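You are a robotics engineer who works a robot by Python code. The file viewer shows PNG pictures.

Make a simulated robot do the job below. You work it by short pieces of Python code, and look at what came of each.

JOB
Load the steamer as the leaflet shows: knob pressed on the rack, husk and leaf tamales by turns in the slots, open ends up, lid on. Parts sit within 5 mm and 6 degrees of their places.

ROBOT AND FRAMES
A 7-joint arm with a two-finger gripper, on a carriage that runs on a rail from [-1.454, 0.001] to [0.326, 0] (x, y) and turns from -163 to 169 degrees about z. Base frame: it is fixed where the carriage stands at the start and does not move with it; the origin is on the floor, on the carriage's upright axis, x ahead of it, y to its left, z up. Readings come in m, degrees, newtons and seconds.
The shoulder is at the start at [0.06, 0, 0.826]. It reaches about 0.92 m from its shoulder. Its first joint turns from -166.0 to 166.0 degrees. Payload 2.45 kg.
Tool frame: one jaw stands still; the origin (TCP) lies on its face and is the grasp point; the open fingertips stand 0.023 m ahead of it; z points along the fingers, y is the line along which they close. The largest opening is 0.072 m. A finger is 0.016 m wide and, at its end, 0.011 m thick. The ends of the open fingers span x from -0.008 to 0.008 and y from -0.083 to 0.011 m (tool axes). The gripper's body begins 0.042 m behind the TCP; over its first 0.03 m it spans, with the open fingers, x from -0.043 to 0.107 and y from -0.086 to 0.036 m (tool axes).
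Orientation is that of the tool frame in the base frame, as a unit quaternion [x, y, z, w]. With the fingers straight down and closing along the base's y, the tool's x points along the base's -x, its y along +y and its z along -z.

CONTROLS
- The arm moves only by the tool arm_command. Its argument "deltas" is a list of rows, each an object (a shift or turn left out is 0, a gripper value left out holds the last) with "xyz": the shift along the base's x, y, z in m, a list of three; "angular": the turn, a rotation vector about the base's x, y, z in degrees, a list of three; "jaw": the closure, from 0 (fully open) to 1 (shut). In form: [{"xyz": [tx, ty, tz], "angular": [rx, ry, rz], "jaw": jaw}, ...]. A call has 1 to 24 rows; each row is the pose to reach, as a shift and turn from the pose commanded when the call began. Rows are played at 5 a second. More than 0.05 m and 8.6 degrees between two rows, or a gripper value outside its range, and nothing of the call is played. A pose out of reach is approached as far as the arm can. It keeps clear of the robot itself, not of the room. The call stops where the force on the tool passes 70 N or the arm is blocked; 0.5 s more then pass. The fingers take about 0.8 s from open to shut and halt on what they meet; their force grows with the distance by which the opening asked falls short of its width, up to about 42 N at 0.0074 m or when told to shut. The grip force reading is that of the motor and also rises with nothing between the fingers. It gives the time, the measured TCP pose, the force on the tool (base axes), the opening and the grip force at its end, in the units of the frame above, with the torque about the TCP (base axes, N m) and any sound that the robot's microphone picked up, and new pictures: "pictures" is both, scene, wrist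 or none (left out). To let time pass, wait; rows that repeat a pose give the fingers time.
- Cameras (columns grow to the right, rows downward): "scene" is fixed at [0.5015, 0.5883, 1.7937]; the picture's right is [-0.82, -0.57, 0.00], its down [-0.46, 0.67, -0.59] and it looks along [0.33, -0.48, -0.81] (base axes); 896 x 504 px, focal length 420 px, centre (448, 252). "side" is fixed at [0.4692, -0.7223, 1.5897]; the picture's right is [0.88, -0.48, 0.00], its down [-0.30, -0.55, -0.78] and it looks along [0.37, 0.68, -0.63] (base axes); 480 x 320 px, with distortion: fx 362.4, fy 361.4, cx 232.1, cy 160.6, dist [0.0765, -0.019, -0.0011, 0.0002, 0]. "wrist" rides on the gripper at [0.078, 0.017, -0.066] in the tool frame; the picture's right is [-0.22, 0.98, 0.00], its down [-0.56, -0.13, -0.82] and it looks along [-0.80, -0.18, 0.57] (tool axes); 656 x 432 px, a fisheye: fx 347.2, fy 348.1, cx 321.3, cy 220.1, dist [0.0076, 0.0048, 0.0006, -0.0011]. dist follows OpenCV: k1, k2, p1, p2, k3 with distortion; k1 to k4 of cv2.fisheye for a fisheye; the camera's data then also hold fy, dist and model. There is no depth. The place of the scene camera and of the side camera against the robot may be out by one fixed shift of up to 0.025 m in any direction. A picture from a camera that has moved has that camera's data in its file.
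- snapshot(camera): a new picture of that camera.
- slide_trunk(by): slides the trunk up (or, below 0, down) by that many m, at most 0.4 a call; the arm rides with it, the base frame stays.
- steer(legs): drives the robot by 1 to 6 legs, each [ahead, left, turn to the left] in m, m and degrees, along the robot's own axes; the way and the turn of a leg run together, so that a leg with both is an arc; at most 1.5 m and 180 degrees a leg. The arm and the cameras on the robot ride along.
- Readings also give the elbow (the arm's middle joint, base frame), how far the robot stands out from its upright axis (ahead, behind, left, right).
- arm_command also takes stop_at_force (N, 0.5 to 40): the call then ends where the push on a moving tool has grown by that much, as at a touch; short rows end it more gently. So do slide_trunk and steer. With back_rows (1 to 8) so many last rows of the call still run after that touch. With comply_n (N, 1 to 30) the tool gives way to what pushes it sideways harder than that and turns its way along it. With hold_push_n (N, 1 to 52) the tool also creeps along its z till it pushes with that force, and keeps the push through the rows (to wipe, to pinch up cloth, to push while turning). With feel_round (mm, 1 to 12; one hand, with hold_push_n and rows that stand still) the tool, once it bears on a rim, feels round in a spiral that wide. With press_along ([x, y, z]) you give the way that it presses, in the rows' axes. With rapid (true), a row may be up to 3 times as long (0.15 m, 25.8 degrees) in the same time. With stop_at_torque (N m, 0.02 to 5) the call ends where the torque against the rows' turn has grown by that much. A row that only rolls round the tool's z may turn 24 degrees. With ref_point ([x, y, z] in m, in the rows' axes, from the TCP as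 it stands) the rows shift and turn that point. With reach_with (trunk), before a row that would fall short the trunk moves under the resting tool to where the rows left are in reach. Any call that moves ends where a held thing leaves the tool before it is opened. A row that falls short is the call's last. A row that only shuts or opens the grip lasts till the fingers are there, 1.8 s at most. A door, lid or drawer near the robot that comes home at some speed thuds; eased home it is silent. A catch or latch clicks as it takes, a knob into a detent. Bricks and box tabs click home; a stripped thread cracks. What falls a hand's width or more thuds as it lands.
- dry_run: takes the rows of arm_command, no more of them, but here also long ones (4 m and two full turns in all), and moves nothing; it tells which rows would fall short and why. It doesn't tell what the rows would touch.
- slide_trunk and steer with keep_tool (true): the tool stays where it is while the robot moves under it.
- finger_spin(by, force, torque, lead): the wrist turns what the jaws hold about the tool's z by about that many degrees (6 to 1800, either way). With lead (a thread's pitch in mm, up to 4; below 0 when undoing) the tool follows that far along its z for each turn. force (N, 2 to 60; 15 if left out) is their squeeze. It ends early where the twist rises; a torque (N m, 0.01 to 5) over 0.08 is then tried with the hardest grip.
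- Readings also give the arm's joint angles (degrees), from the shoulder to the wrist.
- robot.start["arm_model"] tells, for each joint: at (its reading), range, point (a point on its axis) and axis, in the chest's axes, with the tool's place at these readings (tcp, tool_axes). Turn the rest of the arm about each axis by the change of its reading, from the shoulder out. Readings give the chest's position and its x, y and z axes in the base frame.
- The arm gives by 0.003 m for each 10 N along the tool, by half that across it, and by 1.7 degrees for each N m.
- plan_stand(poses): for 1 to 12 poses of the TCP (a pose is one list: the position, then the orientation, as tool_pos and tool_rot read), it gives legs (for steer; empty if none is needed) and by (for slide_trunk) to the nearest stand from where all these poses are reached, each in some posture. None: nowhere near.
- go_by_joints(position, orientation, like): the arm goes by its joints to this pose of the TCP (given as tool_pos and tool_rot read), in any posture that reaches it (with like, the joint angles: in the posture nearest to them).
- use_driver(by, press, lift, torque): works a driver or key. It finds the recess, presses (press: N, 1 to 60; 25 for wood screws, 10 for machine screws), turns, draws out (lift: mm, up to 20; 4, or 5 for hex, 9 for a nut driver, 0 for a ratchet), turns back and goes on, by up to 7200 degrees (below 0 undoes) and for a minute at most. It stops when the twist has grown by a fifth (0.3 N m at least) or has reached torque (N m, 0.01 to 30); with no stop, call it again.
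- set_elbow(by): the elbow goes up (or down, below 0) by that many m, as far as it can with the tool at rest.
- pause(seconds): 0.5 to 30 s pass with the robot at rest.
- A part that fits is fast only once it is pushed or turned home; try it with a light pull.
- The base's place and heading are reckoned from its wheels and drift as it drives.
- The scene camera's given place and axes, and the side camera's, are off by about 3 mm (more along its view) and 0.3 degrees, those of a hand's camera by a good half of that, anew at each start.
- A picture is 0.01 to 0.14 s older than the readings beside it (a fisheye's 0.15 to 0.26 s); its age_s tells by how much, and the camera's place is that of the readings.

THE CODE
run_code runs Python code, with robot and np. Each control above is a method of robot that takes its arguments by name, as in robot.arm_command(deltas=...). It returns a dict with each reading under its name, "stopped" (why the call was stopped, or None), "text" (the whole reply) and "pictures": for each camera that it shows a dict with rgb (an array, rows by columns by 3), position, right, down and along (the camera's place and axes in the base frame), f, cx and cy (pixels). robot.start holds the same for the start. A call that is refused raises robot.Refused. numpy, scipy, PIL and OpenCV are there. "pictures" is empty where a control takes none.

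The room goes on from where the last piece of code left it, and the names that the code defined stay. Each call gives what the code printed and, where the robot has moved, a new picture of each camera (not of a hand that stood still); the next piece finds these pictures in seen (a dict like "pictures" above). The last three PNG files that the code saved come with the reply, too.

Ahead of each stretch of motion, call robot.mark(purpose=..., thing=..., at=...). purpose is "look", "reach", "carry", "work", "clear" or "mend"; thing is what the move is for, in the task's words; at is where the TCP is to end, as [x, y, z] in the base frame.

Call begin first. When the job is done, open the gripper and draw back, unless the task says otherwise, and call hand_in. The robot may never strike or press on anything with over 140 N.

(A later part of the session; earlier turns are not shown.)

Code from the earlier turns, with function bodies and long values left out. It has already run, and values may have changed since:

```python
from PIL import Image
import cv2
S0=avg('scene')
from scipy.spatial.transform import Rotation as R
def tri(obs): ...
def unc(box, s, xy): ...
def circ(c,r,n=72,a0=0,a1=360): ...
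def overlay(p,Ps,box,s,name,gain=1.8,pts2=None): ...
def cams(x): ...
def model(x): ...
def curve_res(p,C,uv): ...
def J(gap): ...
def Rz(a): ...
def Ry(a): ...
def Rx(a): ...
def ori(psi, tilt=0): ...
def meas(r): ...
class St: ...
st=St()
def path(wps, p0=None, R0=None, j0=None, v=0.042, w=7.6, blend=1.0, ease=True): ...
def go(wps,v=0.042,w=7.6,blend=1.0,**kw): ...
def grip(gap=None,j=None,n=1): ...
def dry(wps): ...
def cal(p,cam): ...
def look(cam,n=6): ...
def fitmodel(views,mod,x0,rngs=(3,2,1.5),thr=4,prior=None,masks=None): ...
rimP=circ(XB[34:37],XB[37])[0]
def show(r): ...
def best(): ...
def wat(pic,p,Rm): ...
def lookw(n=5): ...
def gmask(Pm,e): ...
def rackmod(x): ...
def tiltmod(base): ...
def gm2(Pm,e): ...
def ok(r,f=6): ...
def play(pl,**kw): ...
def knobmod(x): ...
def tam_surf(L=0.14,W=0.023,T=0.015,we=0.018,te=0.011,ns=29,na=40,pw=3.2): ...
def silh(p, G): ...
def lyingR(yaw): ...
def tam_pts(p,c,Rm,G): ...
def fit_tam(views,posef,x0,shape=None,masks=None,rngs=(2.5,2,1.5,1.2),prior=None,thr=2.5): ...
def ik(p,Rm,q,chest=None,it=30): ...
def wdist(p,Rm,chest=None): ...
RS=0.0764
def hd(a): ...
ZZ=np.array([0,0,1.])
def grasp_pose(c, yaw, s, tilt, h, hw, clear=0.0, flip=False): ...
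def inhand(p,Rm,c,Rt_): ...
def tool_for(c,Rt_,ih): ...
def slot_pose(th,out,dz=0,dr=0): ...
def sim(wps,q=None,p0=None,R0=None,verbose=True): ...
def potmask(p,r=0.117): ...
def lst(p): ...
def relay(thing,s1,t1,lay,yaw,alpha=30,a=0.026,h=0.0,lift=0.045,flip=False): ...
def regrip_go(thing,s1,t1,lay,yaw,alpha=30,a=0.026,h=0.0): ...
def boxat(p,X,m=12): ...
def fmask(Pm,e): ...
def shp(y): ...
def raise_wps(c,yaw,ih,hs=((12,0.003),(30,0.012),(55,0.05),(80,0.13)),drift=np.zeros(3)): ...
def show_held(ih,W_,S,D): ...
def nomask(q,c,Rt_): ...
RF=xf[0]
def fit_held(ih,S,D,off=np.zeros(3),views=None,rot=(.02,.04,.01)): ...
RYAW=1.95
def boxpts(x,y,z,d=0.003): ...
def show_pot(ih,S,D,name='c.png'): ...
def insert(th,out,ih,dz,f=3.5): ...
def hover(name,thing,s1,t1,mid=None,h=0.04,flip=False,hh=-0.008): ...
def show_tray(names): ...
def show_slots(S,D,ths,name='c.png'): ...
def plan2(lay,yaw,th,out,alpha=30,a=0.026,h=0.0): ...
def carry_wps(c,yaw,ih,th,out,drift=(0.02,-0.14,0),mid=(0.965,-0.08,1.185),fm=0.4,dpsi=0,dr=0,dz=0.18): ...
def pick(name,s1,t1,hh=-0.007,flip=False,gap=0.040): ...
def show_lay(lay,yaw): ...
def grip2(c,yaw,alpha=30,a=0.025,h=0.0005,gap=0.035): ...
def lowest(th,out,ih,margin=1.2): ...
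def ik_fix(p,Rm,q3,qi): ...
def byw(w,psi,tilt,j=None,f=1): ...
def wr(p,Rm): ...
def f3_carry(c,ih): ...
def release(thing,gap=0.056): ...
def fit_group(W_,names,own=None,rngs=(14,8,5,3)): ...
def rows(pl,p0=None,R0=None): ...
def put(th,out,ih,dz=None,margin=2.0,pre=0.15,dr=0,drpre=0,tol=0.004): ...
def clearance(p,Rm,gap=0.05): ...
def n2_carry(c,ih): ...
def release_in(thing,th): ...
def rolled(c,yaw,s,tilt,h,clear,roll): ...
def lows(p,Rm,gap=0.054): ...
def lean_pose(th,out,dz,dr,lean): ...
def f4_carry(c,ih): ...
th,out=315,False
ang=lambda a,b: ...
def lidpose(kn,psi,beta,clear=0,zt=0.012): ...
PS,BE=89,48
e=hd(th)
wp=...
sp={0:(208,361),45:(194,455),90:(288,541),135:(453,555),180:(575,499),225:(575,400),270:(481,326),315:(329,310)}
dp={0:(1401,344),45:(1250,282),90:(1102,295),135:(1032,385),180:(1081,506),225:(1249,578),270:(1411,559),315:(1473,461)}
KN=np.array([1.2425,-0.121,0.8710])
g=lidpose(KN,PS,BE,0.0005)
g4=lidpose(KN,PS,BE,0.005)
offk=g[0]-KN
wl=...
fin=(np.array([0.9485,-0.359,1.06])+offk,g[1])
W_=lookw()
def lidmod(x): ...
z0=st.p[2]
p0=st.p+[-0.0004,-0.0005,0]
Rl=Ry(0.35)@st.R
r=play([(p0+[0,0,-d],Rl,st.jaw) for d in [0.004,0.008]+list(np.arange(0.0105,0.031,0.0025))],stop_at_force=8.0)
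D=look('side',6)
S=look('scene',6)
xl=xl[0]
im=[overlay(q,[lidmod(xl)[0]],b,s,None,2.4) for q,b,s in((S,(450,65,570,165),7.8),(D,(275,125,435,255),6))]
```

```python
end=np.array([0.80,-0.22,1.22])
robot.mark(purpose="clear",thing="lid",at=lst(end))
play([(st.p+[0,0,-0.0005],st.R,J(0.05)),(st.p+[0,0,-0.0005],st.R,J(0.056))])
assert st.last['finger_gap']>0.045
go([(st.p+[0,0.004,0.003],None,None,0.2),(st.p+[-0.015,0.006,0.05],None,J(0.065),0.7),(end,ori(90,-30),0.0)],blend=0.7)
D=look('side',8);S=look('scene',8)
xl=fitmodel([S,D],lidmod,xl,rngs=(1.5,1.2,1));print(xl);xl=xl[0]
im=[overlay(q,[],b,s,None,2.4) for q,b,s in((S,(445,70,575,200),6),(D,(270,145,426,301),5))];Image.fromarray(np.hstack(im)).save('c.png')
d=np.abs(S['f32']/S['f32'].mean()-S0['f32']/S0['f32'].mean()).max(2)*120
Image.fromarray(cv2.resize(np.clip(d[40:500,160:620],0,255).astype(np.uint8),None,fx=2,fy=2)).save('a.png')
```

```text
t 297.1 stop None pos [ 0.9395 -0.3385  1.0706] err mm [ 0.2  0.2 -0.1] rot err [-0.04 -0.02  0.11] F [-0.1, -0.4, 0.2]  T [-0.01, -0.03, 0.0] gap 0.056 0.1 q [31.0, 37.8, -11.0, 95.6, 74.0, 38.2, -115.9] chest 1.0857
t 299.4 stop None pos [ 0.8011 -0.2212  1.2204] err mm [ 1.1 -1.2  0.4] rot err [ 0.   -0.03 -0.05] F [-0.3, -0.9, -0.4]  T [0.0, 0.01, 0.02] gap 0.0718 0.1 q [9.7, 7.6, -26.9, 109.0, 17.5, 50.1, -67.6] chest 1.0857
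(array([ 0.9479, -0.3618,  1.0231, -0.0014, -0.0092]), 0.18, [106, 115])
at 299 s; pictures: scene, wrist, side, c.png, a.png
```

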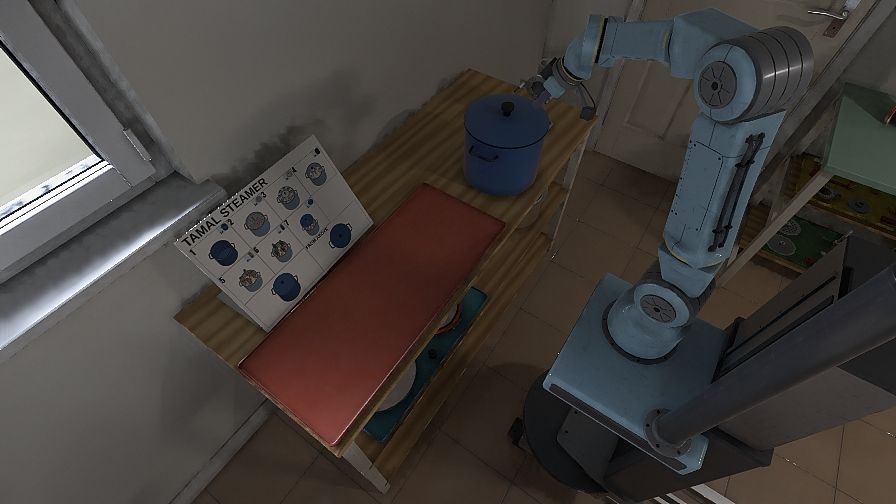

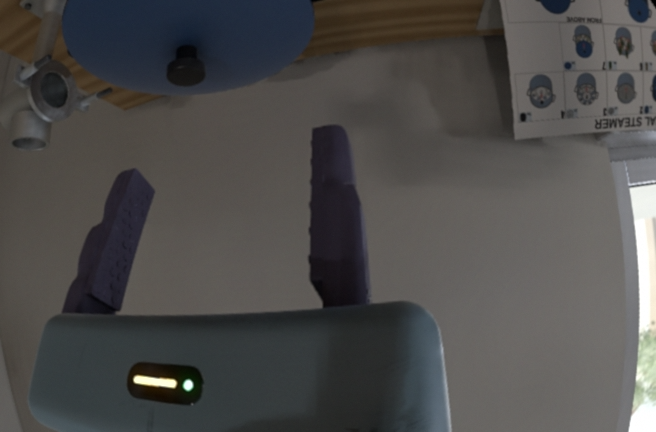

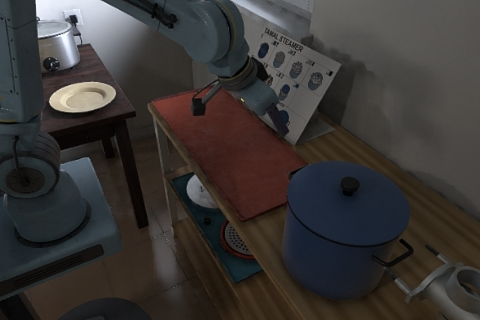

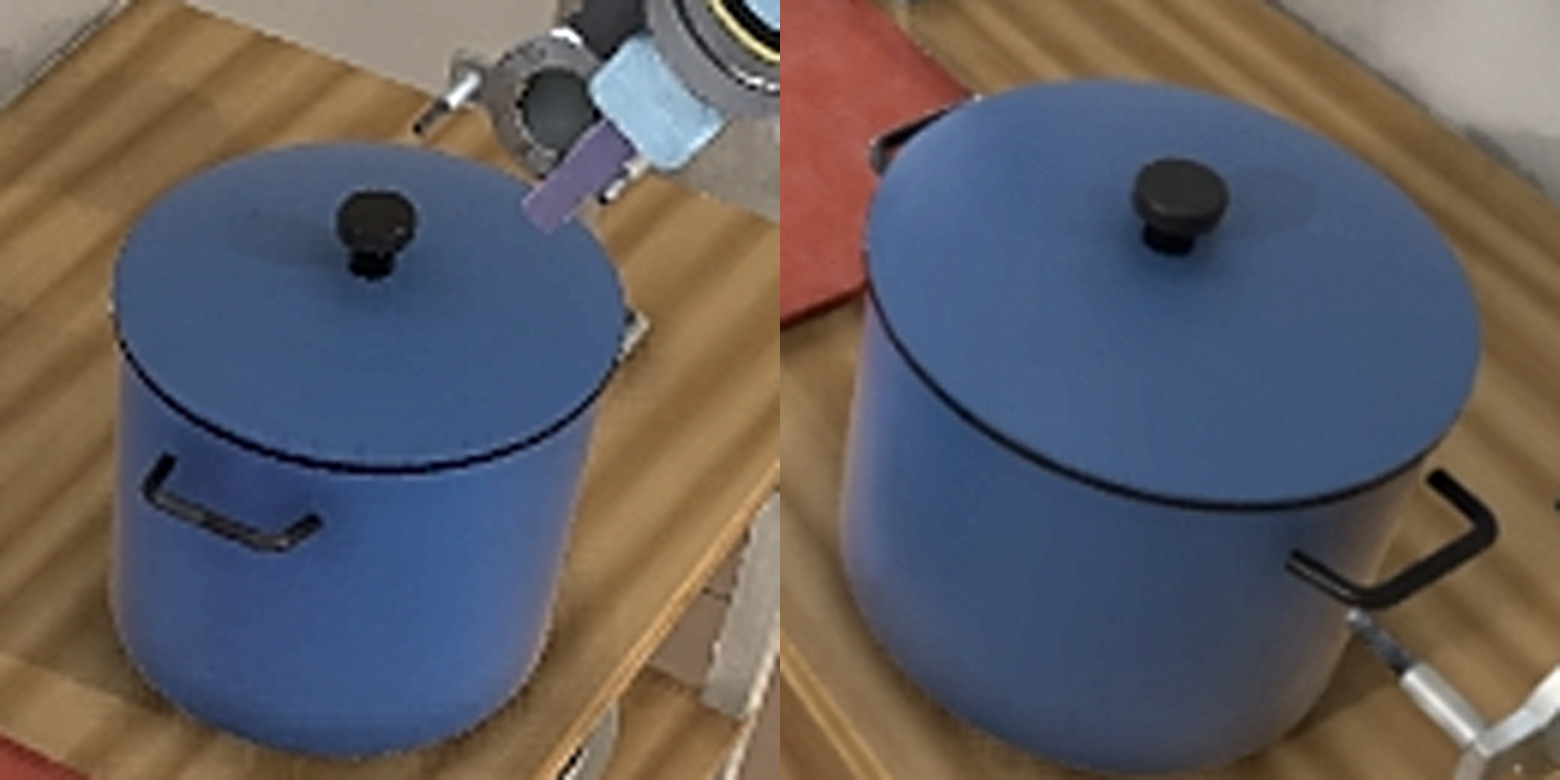

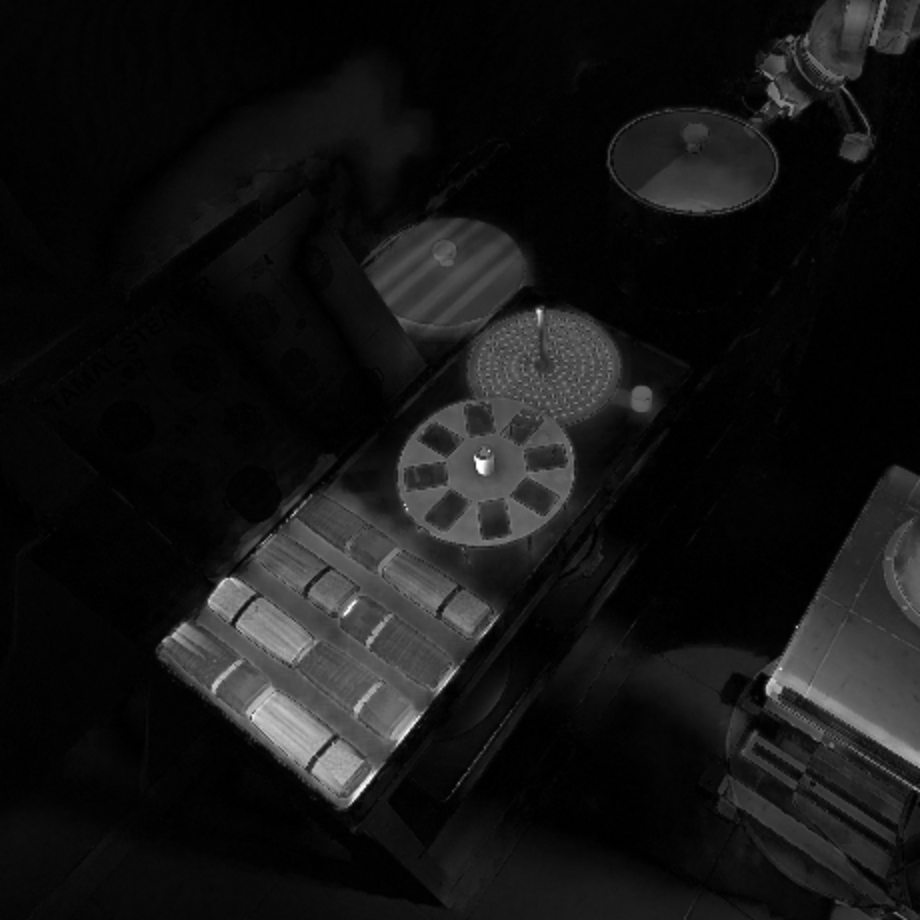

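Request:
hand_in()

```text
Handed in.
```

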